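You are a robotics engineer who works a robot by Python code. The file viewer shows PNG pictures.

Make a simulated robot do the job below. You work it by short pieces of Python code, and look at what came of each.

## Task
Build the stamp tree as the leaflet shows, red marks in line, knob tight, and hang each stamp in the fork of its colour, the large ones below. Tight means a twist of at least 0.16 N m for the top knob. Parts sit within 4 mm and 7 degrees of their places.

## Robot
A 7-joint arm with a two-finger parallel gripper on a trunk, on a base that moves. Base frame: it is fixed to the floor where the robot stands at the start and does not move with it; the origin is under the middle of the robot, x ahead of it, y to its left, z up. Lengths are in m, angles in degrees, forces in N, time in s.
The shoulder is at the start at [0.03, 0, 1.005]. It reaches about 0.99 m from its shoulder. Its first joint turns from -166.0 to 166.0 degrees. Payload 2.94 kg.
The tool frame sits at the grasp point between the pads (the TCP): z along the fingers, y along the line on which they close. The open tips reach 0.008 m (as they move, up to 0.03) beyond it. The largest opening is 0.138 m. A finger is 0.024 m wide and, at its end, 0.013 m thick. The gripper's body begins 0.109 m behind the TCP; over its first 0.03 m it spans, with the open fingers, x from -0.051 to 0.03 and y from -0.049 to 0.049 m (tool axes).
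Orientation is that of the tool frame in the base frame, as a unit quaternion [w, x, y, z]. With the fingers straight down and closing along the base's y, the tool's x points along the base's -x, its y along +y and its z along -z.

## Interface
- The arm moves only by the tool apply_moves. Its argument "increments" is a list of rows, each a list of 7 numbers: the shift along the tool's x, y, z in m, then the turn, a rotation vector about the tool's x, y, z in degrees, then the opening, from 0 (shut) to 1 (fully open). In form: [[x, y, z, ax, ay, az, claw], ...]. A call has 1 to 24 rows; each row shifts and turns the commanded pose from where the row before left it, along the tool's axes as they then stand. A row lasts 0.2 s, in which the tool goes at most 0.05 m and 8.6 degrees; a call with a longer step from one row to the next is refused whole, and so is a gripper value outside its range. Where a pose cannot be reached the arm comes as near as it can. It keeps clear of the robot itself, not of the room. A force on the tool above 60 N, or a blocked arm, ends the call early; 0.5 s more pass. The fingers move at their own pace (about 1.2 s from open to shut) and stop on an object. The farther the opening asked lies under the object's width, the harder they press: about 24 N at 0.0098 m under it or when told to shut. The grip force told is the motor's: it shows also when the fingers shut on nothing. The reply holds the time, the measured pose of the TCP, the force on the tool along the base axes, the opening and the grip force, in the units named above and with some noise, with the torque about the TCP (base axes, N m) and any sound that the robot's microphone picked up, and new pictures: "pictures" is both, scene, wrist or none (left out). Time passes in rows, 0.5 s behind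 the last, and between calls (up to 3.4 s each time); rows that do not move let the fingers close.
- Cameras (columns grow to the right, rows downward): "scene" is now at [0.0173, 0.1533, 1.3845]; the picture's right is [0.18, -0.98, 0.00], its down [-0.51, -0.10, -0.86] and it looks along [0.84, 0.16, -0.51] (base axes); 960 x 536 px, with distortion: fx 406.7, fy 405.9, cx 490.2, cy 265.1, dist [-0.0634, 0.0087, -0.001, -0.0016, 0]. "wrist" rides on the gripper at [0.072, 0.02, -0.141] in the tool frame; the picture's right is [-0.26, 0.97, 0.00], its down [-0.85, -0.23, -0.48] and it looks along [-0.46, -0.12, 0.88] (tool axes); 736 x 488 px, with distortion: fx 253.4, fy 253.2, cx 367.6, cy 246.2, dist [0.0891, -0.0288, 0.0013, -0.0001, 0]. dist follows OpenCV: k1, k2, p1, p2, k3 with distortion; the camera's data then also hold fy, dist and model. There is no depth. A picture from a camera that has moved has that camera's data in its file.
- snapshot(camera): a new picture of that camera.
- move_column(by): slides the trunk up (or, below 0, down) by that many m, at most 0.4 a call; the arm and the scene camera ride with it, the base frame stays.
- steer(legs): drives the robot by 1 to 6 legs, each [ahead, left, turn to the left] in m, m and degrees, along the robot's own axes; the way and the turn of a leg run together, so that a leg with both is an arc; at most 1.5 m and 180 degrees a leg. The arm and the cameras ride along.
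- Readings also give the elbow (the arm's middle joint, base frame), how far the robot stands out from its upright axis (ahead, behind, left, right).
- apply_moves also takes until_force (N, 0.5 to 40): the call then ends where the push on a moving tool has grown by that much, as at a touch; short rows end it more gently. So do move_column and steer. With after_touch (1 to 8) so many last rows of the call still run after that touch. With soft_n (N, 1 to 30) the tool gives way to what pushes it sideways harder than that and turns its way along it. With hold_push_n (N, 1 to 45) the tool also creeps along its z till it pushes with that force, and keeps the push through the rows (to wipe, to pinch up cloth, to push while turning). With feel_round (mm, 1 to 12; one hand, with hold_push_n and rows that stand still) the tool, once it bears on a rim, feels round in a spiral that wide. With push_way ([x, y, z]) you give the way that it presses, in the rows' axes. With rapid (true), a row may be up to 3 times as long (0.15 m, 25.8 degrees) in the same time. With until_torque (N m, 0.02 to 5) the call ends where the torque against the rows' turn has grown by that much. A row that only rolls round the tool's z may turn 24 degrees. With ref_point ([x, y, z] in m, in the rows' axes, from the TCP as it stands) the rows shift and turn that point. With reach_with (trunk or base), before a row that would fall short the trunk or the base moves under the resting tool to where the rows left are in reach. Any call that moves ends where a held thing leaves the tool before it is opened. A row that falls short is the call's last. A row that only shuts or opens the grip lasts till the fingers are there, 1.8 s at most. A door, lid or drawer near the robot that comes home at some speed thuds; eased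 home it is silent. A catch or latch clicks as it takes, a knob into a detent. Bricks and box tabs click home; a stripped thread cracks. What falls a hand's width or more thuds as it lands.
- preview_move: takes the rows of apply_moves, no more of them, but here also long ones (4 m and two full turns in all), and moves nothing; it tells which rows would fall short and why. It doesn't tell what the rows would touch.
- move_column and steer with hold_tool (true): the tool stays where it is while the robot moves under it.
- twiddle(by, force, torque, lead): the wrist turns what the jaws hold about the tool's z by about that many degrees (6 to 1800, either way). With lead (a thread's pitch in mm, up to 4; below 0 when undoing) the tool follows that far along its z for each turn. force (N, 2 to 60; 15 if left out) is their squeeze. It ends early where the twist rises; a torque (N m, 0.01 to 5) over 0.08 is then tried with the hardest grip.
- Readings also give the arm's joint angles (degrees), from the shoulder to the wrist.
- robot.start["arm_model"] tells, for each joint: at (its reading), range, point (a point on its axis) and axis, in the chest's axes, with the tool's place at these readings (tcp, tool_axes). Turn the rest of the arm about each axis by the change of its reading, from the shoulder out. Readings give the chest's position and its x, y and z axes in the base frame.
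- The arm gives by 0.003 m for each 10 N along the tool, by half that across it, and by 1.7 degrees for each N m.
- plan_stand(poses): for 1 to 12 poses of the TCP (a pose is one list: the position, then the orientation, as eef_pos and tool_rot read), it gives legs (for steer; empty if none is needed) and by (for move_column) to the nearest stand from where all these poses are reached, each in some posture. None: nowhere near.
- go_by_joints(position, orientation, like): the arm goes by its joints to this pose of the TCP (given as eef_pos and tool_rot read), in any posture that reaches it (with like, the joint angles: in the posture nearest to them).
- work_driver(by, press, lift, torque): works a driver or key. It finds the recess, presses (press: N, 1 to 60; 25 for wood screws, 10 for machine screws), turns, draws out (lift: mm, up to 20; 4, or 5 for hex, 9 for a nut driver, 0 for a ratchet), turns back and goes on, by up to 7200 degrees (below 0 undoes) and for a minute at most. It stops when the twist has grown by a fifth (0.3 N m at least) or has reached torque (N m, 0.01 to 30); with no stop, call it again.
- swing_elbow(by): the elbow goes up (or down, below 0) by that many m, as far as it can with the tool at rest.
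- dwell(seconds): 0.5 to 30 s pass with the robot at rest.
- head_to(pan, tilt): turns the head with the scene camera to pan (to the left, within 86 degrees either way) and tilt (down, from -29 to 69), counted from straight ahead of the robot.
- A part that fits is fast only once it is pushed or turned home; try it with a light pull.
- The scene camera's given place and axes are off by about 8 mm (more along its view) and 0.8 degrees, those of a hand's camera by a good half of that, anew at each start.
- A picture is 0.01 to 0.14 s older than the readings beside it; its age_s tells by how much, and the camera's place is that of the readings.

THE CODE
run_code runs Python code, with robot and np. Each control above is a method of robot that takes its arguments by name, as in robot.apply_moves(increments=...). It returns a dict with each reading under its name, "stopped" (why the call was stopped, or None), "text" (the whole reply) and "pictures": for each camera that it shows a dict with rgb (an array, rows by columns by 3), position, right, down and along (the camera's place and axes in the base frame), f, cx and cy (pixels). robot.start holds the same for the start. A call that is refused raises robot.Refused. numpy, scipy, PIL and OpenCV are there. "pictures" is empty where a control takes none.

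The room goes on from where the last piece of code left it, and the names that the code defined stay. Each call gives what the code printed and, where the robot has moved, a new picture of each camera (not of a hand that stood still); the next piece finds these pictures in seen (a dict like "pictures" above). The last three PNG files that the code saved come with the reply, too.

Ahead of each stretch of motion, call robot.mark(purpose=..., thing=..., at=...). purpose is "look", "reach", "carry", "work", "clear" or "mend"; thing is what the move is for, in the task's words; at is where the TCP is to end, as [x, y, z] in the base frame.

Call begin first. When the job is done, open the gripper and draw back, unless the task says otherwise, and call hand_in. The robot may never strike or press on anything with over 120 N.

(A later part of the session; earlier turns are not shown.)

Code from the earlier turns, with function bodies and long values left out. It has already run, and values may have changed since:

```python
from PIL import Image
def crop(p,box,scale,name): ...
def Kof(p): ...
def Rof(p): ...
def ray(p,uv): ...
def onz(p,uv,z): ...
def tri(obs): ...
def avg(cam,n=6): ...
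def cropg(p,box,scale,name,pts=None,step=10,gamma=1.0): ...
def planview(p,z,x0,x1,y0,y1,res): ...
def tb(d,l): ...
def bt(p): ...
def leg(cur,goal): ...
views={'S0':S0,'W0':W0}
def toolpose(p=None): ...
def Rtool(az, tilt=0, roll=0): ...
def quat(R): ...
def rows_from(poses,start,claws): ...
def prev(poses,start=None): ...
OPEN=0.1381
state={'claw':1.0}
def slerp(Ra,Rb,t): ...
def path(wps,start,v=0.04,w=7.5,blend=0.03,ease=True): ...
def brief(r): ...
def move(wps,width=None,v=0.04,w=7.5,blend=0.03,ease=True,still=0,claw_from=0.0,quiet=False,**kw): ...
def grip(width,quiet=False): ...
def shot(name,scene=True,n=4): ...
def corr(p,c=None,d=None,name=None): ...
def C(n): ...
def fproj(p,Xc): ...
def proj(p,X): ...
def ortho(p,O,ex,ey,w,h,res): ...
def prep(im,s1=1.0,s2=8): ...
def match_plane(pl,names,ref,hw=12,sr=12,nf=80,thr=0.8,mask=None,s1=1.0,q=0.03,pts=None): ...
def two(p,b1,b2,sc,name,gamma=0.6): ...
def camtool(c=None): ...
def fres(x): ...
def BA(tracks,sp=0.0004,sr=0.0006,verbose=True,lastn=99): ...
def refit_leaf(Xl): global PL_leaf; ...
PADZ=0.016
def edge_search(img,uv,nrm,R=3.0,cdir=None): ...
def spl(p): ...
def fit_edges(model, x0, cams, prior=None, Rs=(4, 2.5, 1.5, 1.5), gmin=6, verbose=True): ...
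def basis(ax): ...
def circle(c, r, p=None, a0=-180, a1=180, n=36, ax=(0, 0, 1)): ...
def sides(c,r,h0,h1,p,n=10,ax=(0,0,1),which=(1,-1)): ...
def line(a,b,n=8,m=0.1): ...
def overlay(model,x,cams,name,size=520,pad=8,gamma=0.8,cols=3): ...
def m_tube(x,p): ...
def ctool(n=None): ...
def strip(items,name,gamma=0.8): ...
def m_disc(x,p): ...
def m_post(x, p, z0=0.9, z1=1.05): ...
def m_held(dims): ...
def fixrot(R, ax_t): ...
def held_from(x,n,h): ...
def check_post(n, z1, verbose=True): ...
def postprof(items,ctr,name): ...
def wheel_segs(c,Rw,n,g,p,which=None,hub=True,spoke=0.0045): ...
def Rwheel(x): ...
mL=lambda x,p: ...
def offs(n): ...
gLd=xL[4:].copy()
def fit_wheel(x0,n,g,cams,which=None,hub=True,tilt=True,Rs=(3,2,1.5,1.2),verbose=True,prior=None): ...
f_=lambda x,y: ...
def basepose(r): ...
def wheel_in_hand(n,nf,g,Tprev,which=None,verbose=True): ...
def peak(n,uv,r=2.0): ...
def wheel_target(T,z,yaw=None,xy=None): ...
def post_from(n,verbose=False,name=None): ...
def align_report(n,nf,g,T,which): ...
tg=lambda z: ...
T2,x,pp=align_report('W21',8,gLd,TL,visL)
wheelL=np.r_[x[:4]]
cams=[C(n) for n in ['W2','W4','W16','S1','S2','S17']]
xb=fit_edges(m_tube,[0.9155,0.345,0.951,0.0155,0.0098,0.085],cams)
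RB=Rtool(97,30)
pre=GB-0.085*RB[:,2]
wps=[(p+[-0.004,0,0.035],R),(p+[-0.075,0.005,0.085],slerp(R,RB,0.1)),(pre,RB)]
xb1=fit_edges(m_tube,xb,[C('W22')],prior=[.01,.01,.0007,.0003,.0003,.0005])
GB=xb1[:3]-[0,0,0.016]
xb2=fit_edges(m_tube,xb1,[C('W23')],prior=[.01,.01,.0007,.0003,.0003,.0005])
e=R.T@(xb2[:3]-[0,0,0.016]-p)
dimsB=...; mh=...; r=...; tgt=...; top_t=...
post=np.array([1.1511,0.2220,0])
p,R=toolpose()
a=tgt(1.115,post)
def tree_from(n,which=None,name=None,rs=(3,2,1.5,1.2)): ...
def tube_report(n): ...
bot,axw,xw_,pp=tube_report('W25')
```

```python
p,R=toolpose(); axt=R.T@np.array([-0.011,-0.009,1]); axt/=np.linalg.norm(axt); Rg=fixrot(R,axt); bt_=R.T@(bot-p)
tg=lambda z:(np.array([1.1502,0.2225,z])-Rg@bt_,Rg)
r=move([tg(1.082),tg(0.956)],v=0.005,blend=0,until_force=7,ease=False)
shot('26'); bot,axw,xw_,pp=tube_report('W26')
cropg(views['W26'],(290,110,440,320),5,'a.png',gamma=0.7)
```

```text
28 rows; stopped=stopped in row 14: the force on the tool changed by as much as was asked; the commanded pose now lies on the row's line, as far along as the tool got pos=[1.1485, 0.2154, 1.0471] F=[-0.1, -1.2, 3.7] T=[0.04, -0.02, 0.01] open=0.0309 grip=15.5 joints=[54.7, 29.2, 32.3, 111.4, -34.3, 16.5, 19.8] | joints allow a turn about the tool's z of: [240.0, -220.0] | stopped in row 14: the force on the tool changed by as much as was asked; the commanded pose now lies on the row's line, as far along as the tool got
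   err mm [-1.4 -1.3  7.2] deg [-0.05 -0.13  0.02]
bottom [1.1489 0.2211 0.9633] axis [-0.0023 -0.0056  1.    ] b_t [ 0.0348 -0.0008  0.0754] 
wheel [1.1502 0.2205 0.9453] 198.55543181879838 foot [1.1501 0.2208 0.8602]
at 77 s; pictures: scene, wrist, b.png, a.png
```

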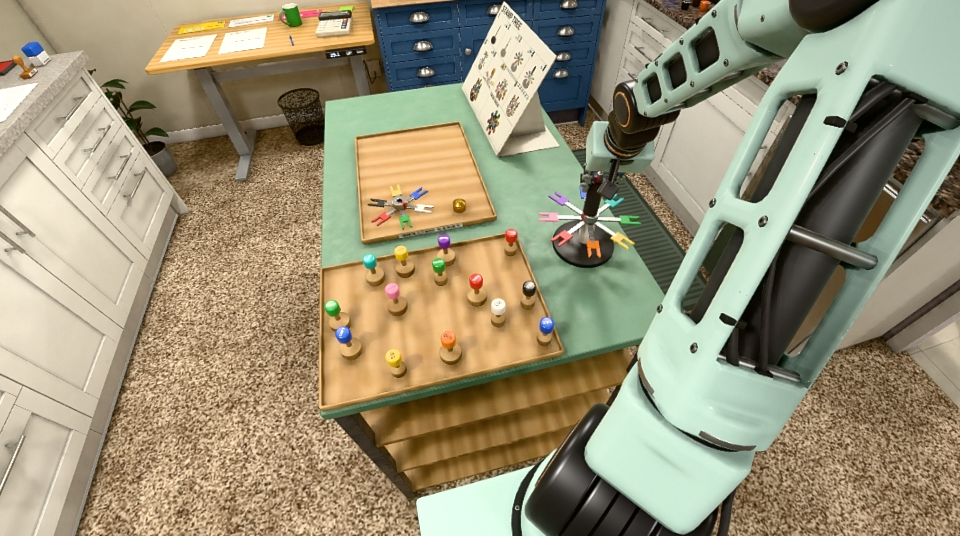

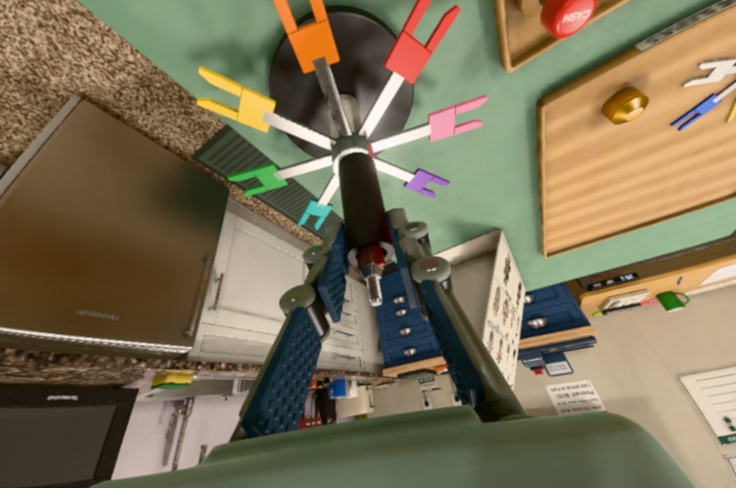

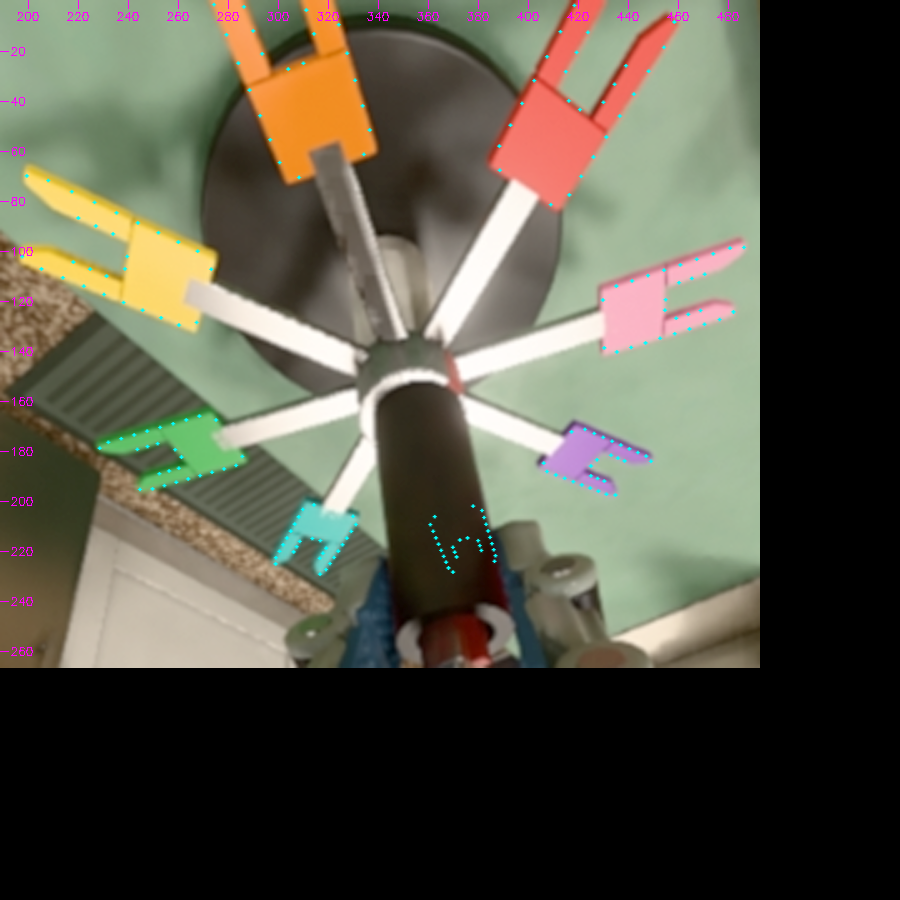

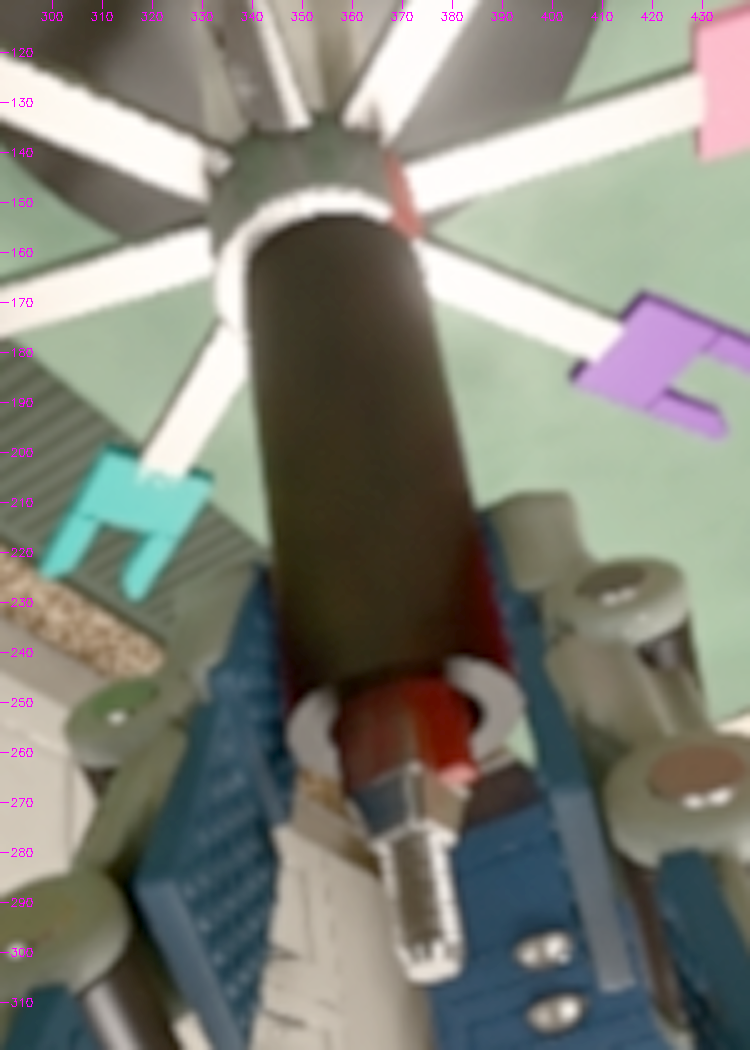

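```python
mS=lambda x,p:wheel_segs(x[:3],Rwheel([0,0,0,x[3],0,0]),6,x[4:],p)
cams=[C(n) for n in ['W3','W22','W24','S25','S7','W2']]
xS=fit_edges(mS,np.r_[0.7178,0.354,0.8705,np.radians(-42),0.037,0.056,0.079,gLd[3:]],cams,Rs=(3,2,1.5,1.2)); print(np.degrees(xS[3])); gSd=xS[4:].copy()
overlay(mS,xS,cams,'a.png',size=450)
TS_=19; RS=Rtool(114,TS_); ah=np.array([np.cos(np.radians(114)),np.sin(np.radians(114)),0])
def small_grasp(c):
    lowc=0.030*RS[:,2]+0.012*RS[:,0]
    return np.array(c[:3])+[0,0,0.003]-0.007*ah-lowc
gS=small_grasp(xS); p,R=toolpose()
wps=[(p-0.065*R[:,2],R),(np.array([1.0,0.22,1.10]),slerp(R,RS,0.3)),(gS-0.065*RS[:,2],RS)]
print(prev(wps+[(gS,RS)]))
robot.mark(purpose='clear',thing='black spacer',at=list(wps[0][0]))
r=grip(0.05)
if abs(r['opening']-0.05)<0.004:
    robot.mark(purpose='reach',thing='small wheel',at=list(gS))
    move(wps,width=0.054,blend=0.025); shot('27')
```

```text
fit [ 0.7166  0.3538  0.8698 -0.7224  0.0396  0.0601  0.0825  0.0122  0.0055  0.0181  0.0162] 
  sd [0.     0.     0.     0.0004 0.0001 0.0001 0.0001 0.     0.0001 0.0001 0.0001] 
  med ['0.29/197', '0.80/112', '0.24/190', '0.37/193', '0.26/198', '0.30/196']
-41.38754143922836
every row is in reach
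stopped=None pos=[1.148, 0.2159, 1.0454] F=[-0.4, -0.4, 0.2] T=[0.01, -0.02, 0.0] open=0.0503 grip=0.0 joints=[54.6, 29.2, 32.1, 111.5, -34.3, 16.3, 19.9] | mean force: [-0.18, -0.24, 0.73] | joints allow a turn about the tool's z of: [240.0, -220.0]
15 rows; stopped=None pos=[0.726, 0.3336, 0.9664] F=[0.0, -0.6, -1.4] T=[0.02, -0.03, 0.0] open=0.0543 grip=0.0 joints=[5.5, 66.1, 35.4, 54.3, -41.2, 50.4, 18.5] | joints allow a turn about the tool's z of: [190.0, -200.0]
   err mm [ 1.1  3.4 -0. ] deg [-0.1  -0.04 -0.2 ]
at 81 s; pictures: scene, wrist, a.png
```

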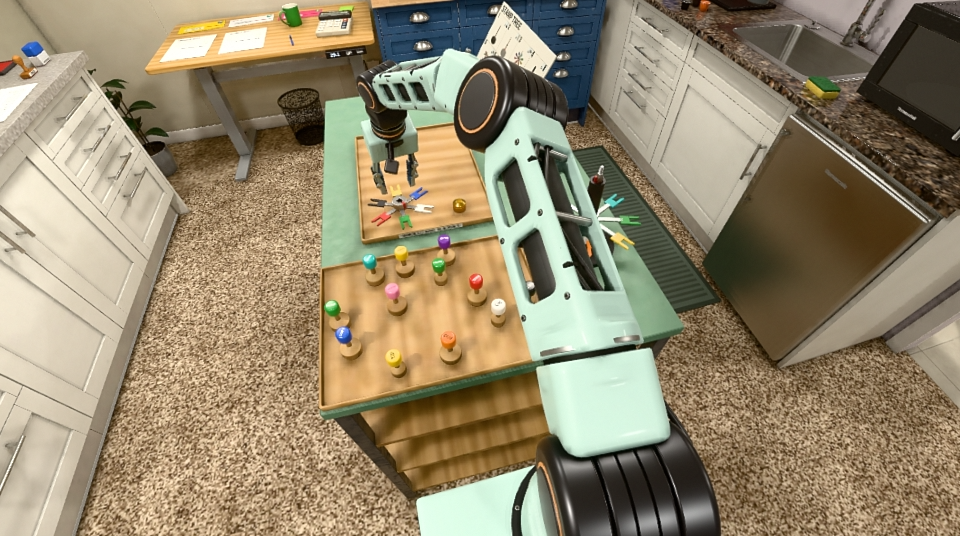

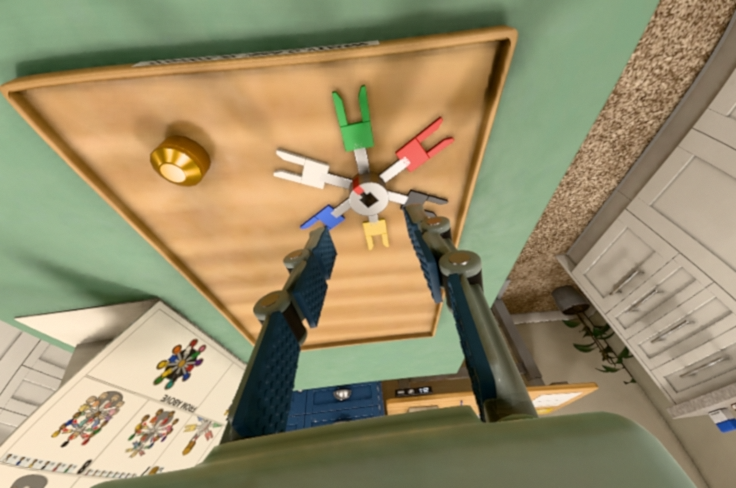

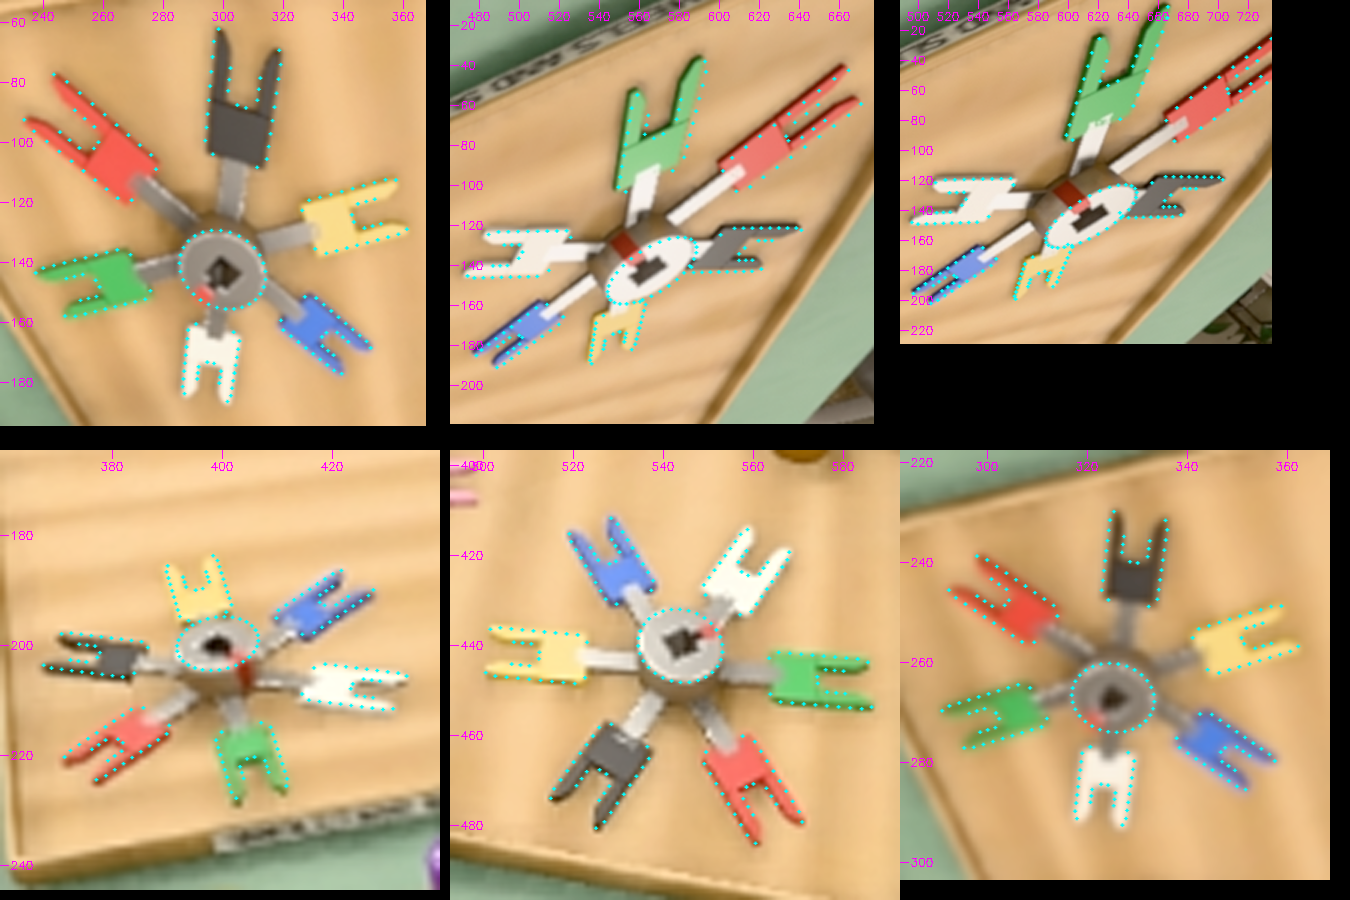

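```python
gSd=gLd.copy(); gSd[:3]-=0.026
x27,m=fit_wheel(np.r_[xS[:4],0,0],6,gSd,[C('W27')],prior=[.01,.01,.0007,.1,1e-5,1e-5])
gS=small_grasp(x27)
move([(gS,RS)],width=0.048,v=0.02); shot('28',scene=False)
x28,m=fit_wheel(x27,6,gSd,[C('W28')],prior=[.01,.01,.001,.1,1e-5,1e-5]); overlay(m,x28,[C('W28')],'a.png',size=800)
p,R=ctool('W28'); e=small_grasp(x28)-p; et=R.T@e; print('left to go (world, tool) mm',e*1e3,et*1e3)
if np.linalg.norm(e)<0.005:
    state['claw']=0.026/OPEN
    r=robot.apply_moves(increments=[[*map(float,et),0,0,0,0.041/OPEN],[0,0,0,0,0,0,state['claw']],[0,0,0,0,0,0,state['claw']]]);print(brief(r))
    shot('29',scene=False); p,R=ctool('W29')
    TS,x,m=wheel_in_hand('W29',6,gSd,(R.T@(x28[:3]-p),R.T@Rwheel(x28)),verbose=True)
    overlay(m,x,[C('W29')],'b.png',size=800)
    print(prev([wheel_target(TS,1.0,yaw=np.radians(-70),xy=[0.78,0.33]),wheel_target(TS,1.12),wheel_target(TS,1.048)]))
```

```text
fit [ 0.7178  0.3534  0.871  -0.722   0.      0.    ] 
  sd [0.0001 0.0001 0.0002 0.0005 0.     0.    ] 
  med ['0.17/191']
5 rows; stopped=None pos=[0.7167, 0.3484, 0.9055] F=[-0.6, -0.2, -0.5] T=[0.0, -0.02, 0.01] open=0.0483 grip=0.0 joints=[3.4, 75.0, 35.9, 46.1, -43.8, 49.0, 17.3] | joints allow a turn about the tool's z of: [170.0, -190.0]
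   err mm [-1.6 -1.5 -1.8] deg [ 0.01  0.27 -0.14]
fit [ 0.7174  0.3527  0.8699 -0.7221  0.      0.    ] 
  sd [0.     0.0001 0.0001 0.0005 0.     0.    ] 
  med ['0.24/176']
left to go (world, tool) mm [1.2223 0.7427 0.7389] [-0.4186 -1.4151 -0.6433]
stopped=None pos=[0.7188, 0.3484, 0.9082] F=[-0.3, -0.3, 0.9] T=[0.05, 0.0, -0.02] open=0.0329 grip=15.5 joints=[3.7, 74.8, 36.0, 46.3, -43.8, 49.0, 16.8] | mean force: [-0.03, 0.64, 0.47] | joints allow a turn about the tool's z of: [170.0, -190.0]
fit [ 0.7191  0.3532  0.8717 -0.7397 -0.0005 -0.0008] 
  sd [0.     0.0001 0.0001 0.0006 0.0014 0.0013] 
  med ['0.21/182']
W29 centre in tool mm [ 6.62 -0.31 36.51] angles [  23.45  -19.22 -179.88]
every row is in reach
at 83 s; pictures: scene, wrist, a.png, b.png
```

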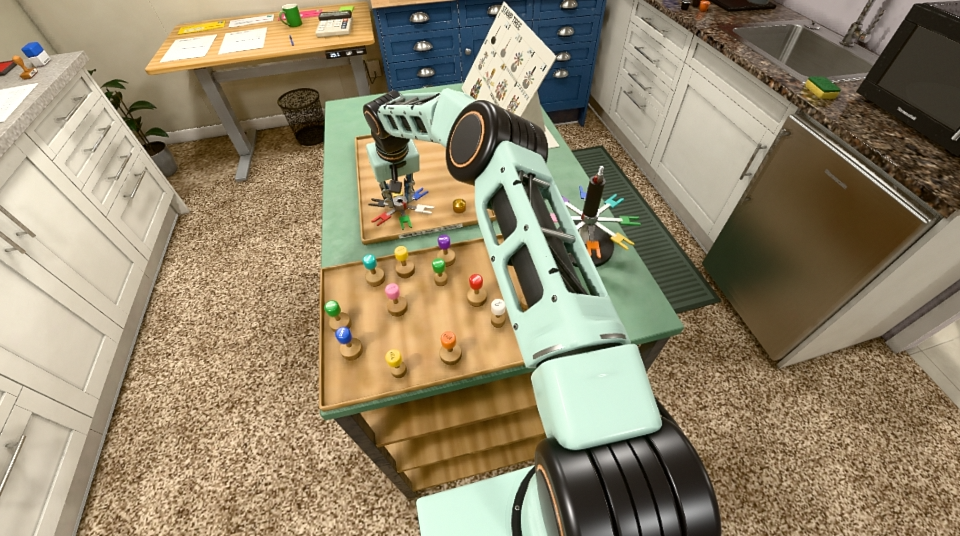

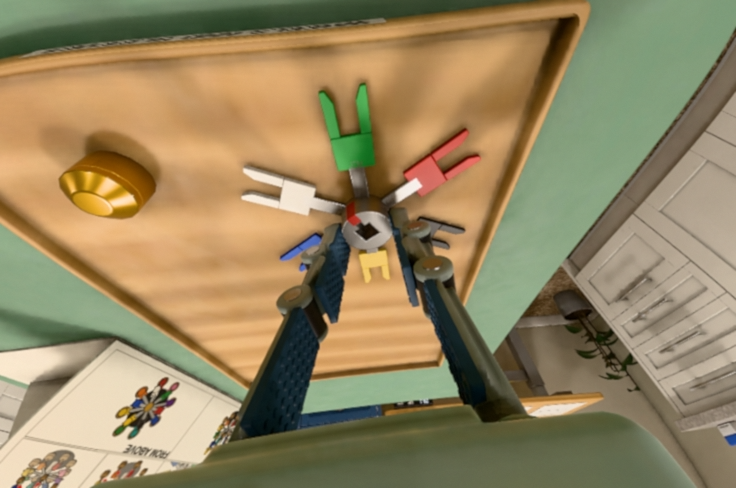

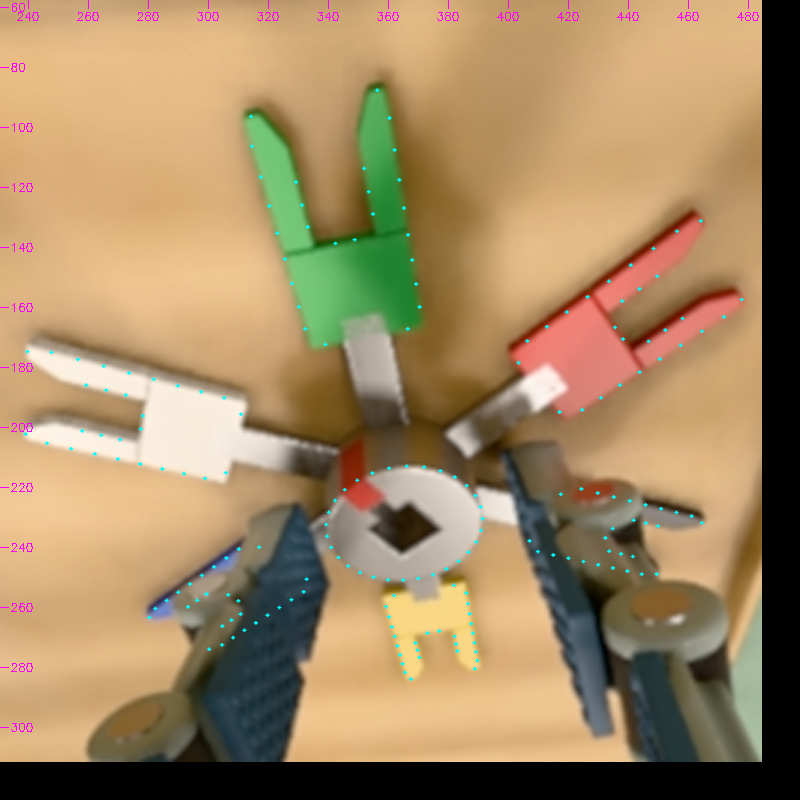

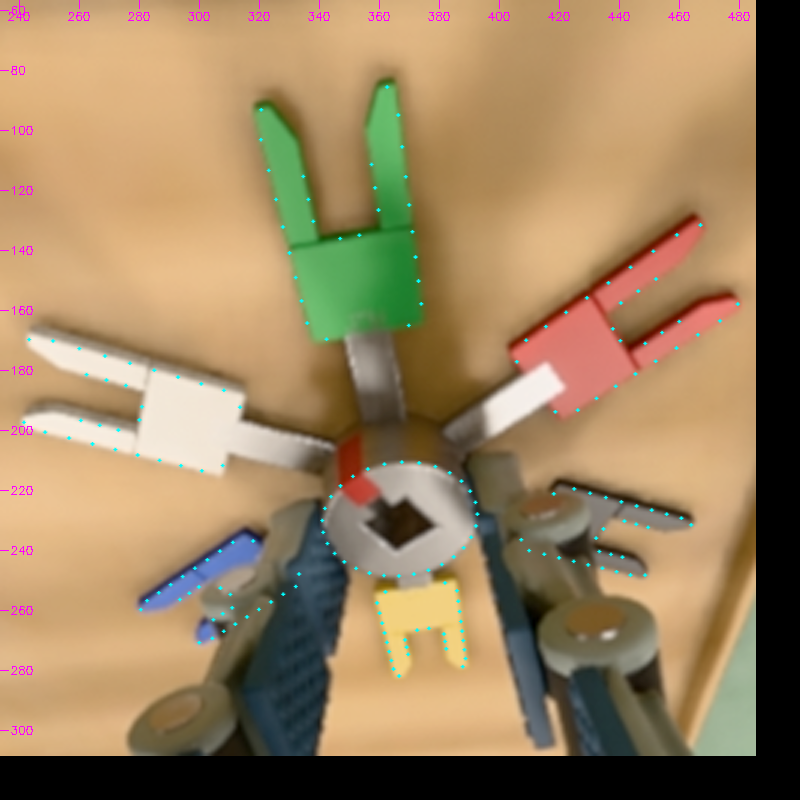

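```python
robot.mark(purpose='carry',thing='small wheel',at=list(wheel_target(TS,1.049)[0]))
p,R=toolpose()
move([(p+[0.005,-0.012,0.08],R),wheel_target(TS,1.125,yaw=np.radians(-128),xy=[1.02,0.235]),wheel_target(TS,1.112)],blend=0.05,w=8); shot('30')
visS=[0,3,4,5]
def align2(n,T):
    T2,x,m=wheel_in_hand(n,6,gSd,T,visS,False); overlay(m,x,[C(n)],'a.png',size=800); pp=post_from(n); xw_=tree_from(n,name='b.png')
    bc=x[:3]-0.004*Rwheel(x)[:,2]
    print('wheel',x[:3],'yaw',np.degrees(x[3])%360,'tilt',np.degrees(x[4:]),'\nfoot',pp,'large wheel',xw_[:3],np.degrees(xw_[3])%360); return T2,x,pp,xw_
T2,x,pp,xw_=align2('W30',TS)
```

```text
18 rows; stopped=None pos=[1.1439, 0.2242, 1.1488] F=[0.3, -0.2, -1.0] T=[0.01, -0.01, 0.03] open=0.0329 grip=16.1 joints=[22.2, 36.5, 9.1, 71.0, -25.3, 75.9, 101.3] | joints allow a turn about the tool's z of: [80.0, -290.0]
   err mm [-3.3  0.4 -0.2] deg [-0.12 -0.01 -0.25]
W30 centre in tool mm [ 7.16 -0.14 35.61] angles [  23.37  -19.77 -179.94]
wheel [1.147  0.2226 1.1125] yaw 198.18674729770072 tilt [-0.007   0.5368] 
foot [1.1502 0.2216 0.861 ] large wheel [1.1502 0.2222 0.9459] 198.3387153949385
at 87 s; pictures: scene, wrist, a.png, b.png
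```

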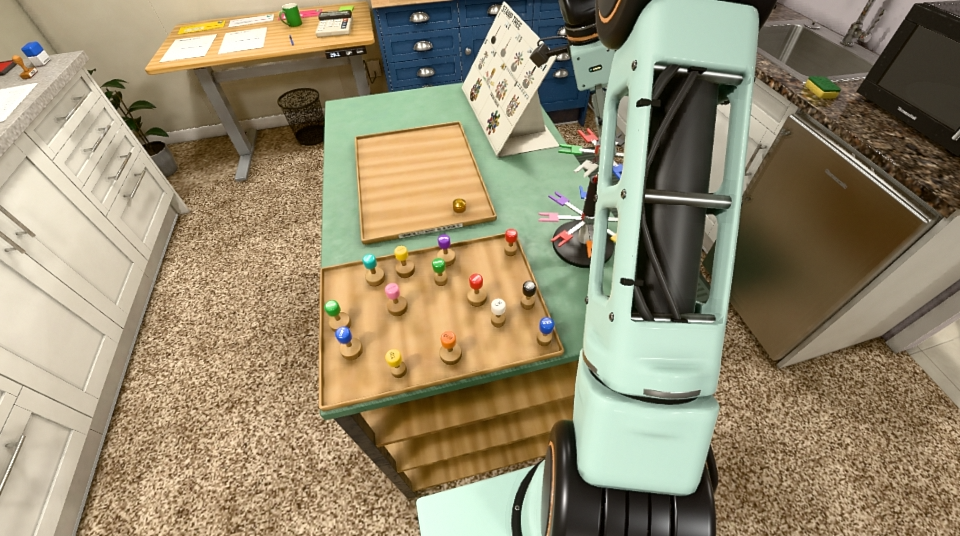

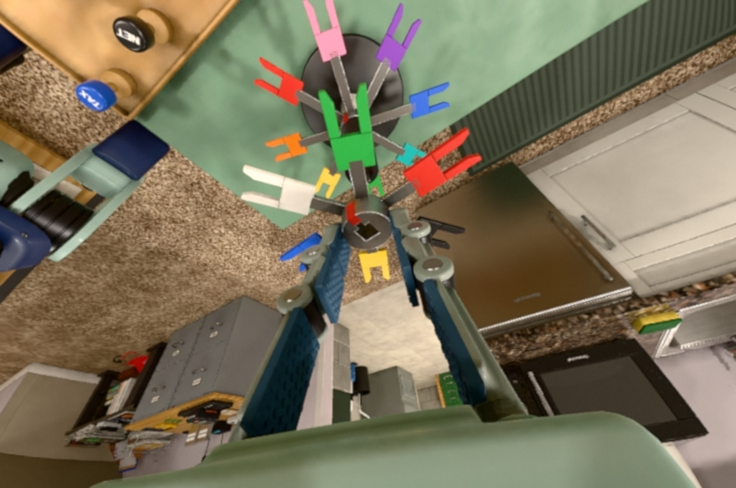

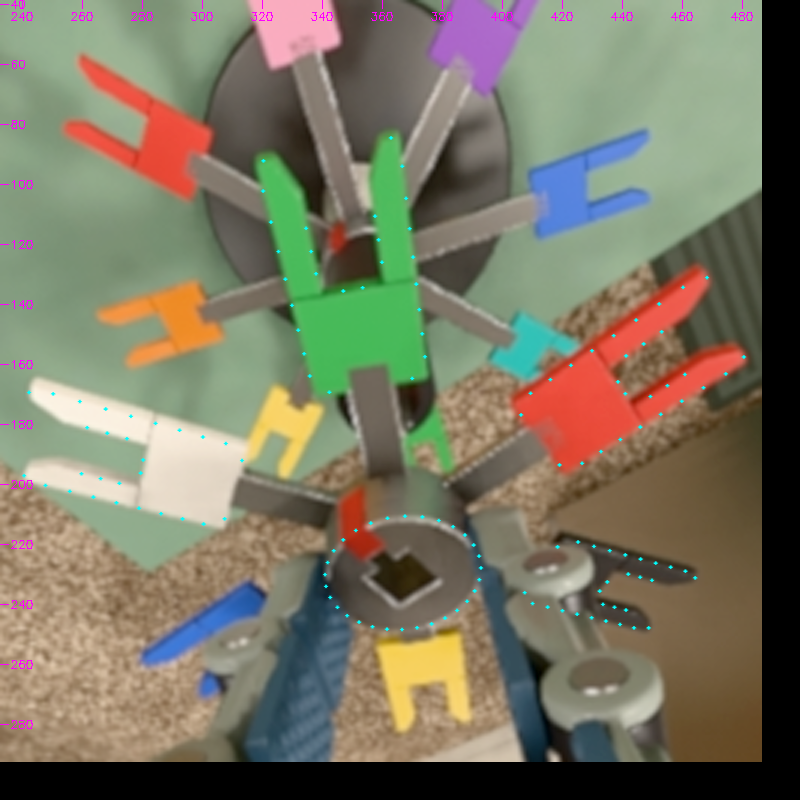

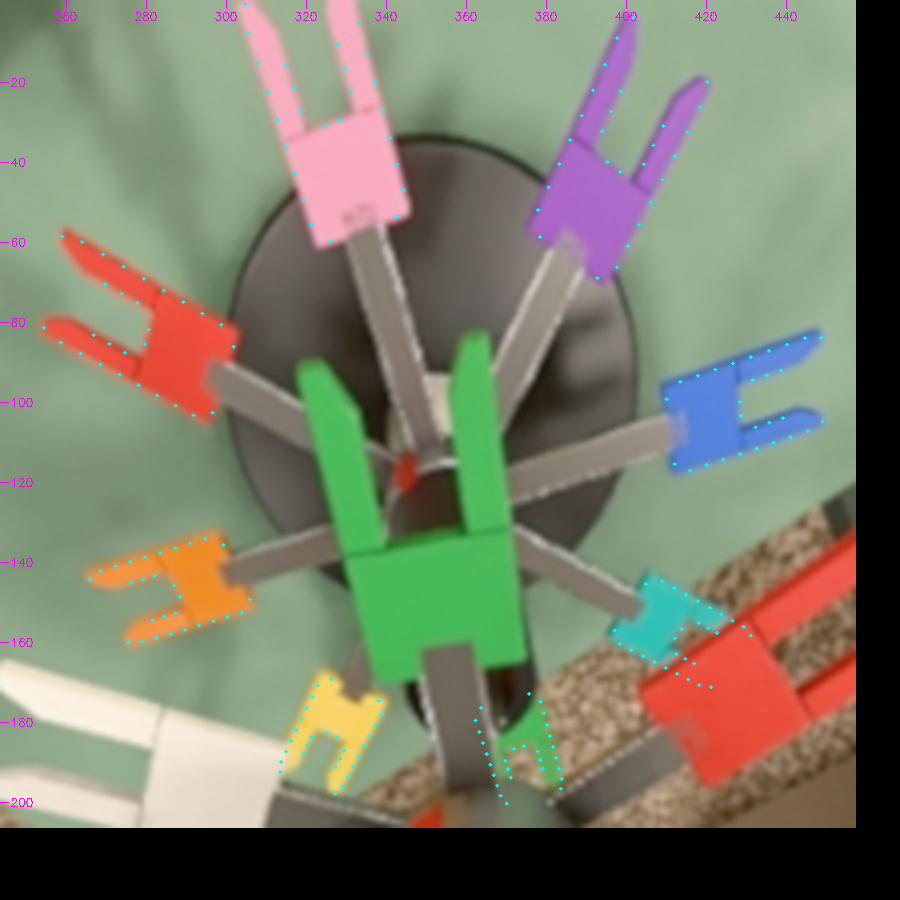

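```python
visS=[0,2,4,5]
T2,x,pp,xw_=align2('W30',TS)
TS=((T2[0]+TS[0])/2,slerp(T2[1],TS[1],0.5)); xy=(pp[:2]+xw_[:2])/2
move([wheel_target(TS,1.087,xy=xy)],v=0.014); shot('31',scene=False)
T2,x,pp,xw_=align2('W31',TS); xy=(pp[:2]+xw_[:2])/2
p,R=toolpose(); cw=p+R@((T2[0]+TS[0])/2); d=np.r_[xy-cw[:2],0]; print('correction mm',d*1e3)
if np.linalg.norm(d)<0.003:
    r=move([(p+d+[0,0,-0.004],R),(p+d+[0,0,1.046-cw[2]],R)],v=0.0035,blend=0,until_force=7,ease=False)
    shot('32'); T2,x,pp,xw_=align2('W32',TS)
```

```text
W30 centre in tool mm [ 7.06 -0.06 35.45] angles [ 23.46 -19.37 179.98]
wheel [1.1471 0.2226 1.1127] yaw 198.29930818249787 tilt [0.0307 0.1304] 
foot [1.1502 0.2216 0.861 ] large wheel [1.1502 0.2222 0.9459] 198.3387153949385
3 rows; stopped=None pos=[1.1448, 0.2211, 1.1224] F=[0.1, 0.3, -0.9] T=[-0.02, 0.0, -0.03] open=0.0329 grip=15.2 joints=[22.1, 37.3, 8.5, 73.9, -25.6, 72.3, 102.4] | joints allow a turn about the tool's z of: [120.0, -290.0]
   err mm [-0.8 -0.9 -1.8] deg [-0.11 -0.05 -0.09]
W31 centre in tool mm [ 7.01 -0.07 35.44] angles [ 23.44 -19.26 179.97]
wheel [1.1491 0.221  1.0857] yaw 198.42264653170375 tilt [-0.0423 -0.0915] 
foot [1.1508 0.2214 0.8602] large wheel [1.1507 0.2218 0.9445] 198.38873722860365
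correction mm [1.4875 0.6407 0.    ]
12 rows; stopped=stopped in row 9: the force on the tool changed by as much as was asked; the commanded pose now lies on the row's line, as far along as the tool got pos=[1.1461, 0.2238, 1.1043] F=[0.4, 0.1, -0.7] T=[-0.01, 0.02, 0.0] open=0.0329 grip=15.7 joints=[21.9, 38.3, 7.8, 75.2, -25.8, 69.8, 103.1] | joints allow a turn about the tool's z of: [120.0, -290.0] | stopped in row 9: the force on the tool changed by as much as was asked; the commanded pose now lies on the row's line, as far along as the tool got
   err mm [ 1.2  2.  21.9] deg [0.27 0.01 0.11]
W32 centre in tool mm [ 7.07 -0.18 35.62] angles [  23.47  -19.79 -179.92]
wheel [1.1517 0.2237 1.068 ] yaw 198.53247152919835 tilt [0.1732 0.4454] 
foot [1.151  0.2228 0.8607] large wheel [1.1508 0.2231 0.9454] 198.46752807721026
at 91 s; pictures: scene, wrist, a.png, b.png
```

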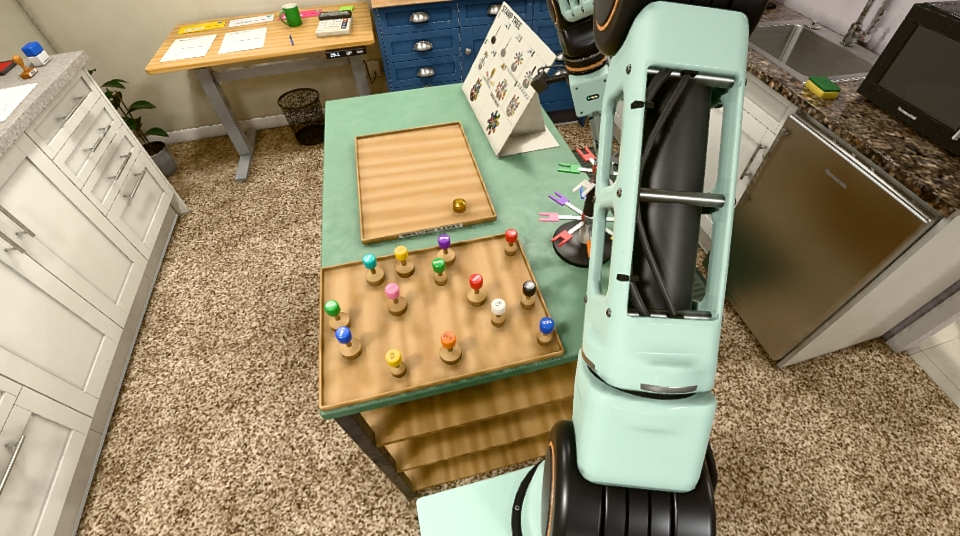

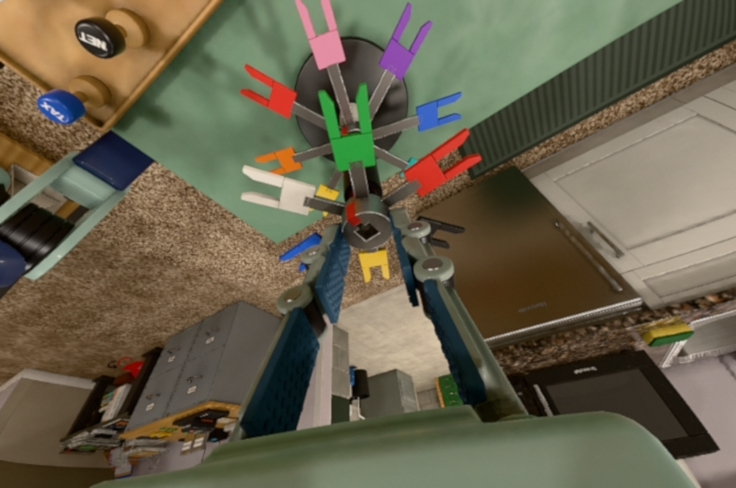

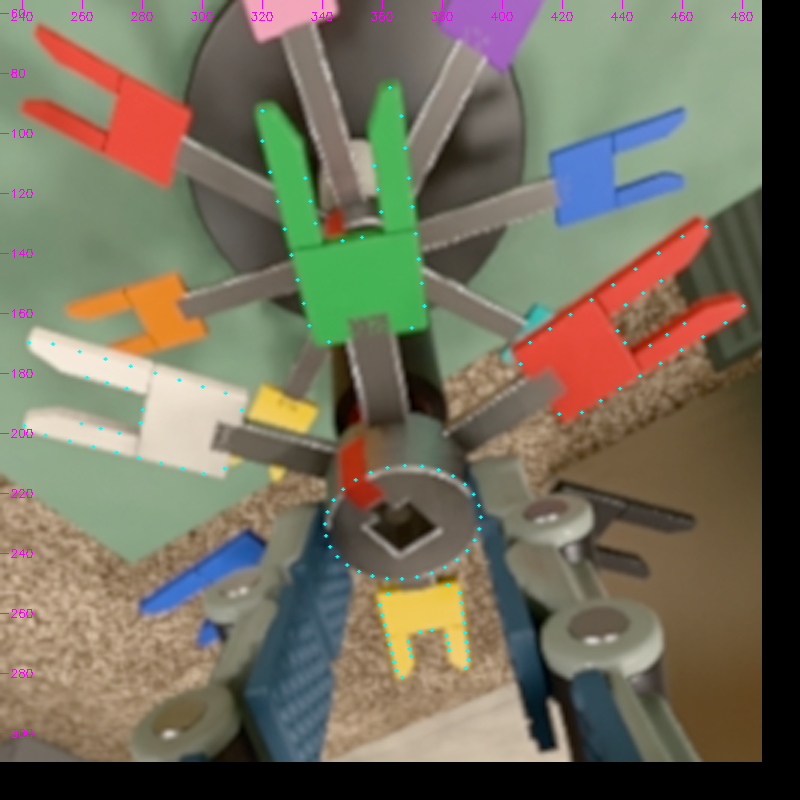

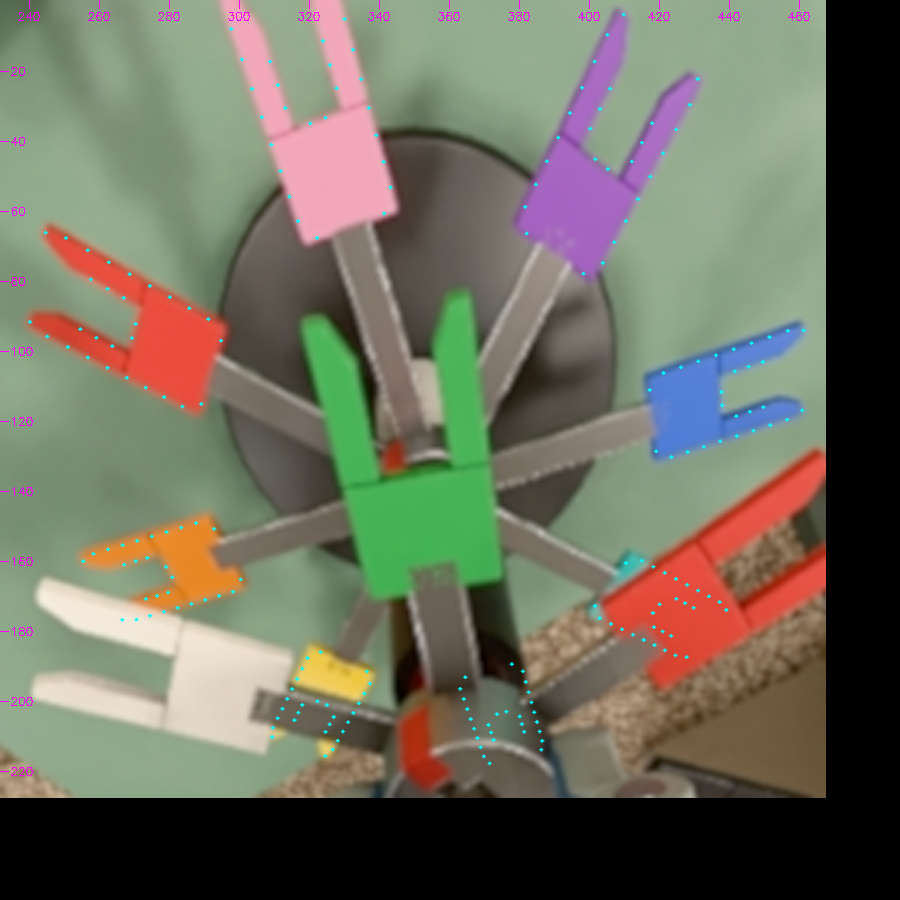

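```python
c=C('W32'); Rw=Rwheel(x); top=x[:3]+gSd[6]*Rw[:,2]
sq=np.array([top+0.006*(i*Rw[:,0]+j*Rw[:,1]) for i in(1,-1) for j in(1,-1)])
st=circle([1.1509,0.2229,1.0775],0.0035,n=12)[0]
w32=avg('wrist',10);w32['cam']='wrist'
a=cropg(w32,(340,205,395,255),12,None,gamma=0.5); b=cropg(w32,(340,205,395,255),12,None,pts=np.r_[proj(c,sq),proj(c,st)],gamma=0.5)
Image.fromarray(np.hstack([a,b])).save('a.png')
print(r['text'])
```

```text
t: 90.5
eef_pos: [1.1461, 0.2238, 1.1043]
tool_rot: [0.167, 0.043, 0.985, -0.005]
ft_force: [0.4, 0.1, -0.7]
ft_torque: [-0.01, 0.02, 0.0]
opening: 0.0329
grasp_force: 15.7
joint angles: [21.9, 38.3, 7.8, 75.2, -25.8, 69.8, 103.1]
elbow: [1.0562, -0.1061, 1.4667]
joints allow a turn about the tool's z of: [120.0, -290.0]
trunk travel left (down, up): [-0.426, 0.027]
robot x, y, heading: [1.0364, -0.3811, 104.1]
stands out: [0.64, 0.283, 0.283, 0.285]
chest position: [1.0351, -0.3831, 1.2051]
chest axes: [[-0.244, 0.9698, 0.0], [-0.9698, -0.244, 0.0], [0.0, 0.0, 1.0]]
head pan, tilt: [-15.0, 50.0]
stopped in row 9: the force on the tool changed by as much as was asked; the commanded pose now lies on the row's line, as far along as the tool got
at 91 s; pictures: a.png
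```

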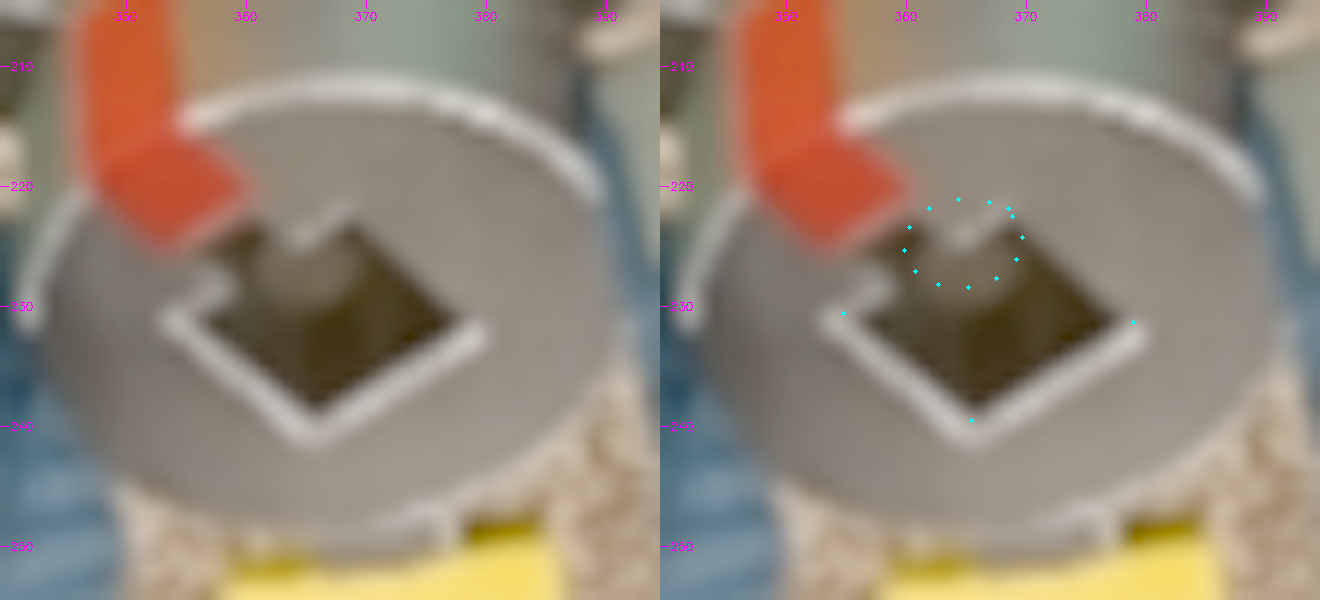

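```python
p,R=toolpose(); d=np.array([-0.0006,-0.0008,0])
r=move([(p+d+[0,0,-0.003],R),(p+d+[0,0,1.046-x[2]],R)],v=0.002,blend=0,until_force=9,ease=False)
shot('33'); T2,x,pp,xw_=align2('W33',TS)
```

```text
12 rows; stopped=None pos=[1.1446, 0.2227, 1.0868] F=[-2.7, -0.5, 6.4] T=[-0.05, 0.0, -0.05] open=0.0329 grip=15.0 joints=[21.5, 39.2, 7.4, 76.7, -26.0, 67.5, 104.2] | joints allow a turn about the tool's z of: [120.0, -290.0]
   err mm [-0.6  0.4  4.4] deg [ 0.14 -0.01  0.01]
W33 centre in tool mm [ 6.99 -0.23 35.67] angles [  23.46  -19.56 -179.9 ]
wheel [1.1507 0.2233 1.0504] yaw 198.5202040551314 tilt [0.2695 0.2095] 
foot [1.151  0.2233 0.8608] large wheel [1.151  0.2237 0.9454] 198.4455070616743
at 93 s; pictures: scene, wrist, a.png, b.png
```

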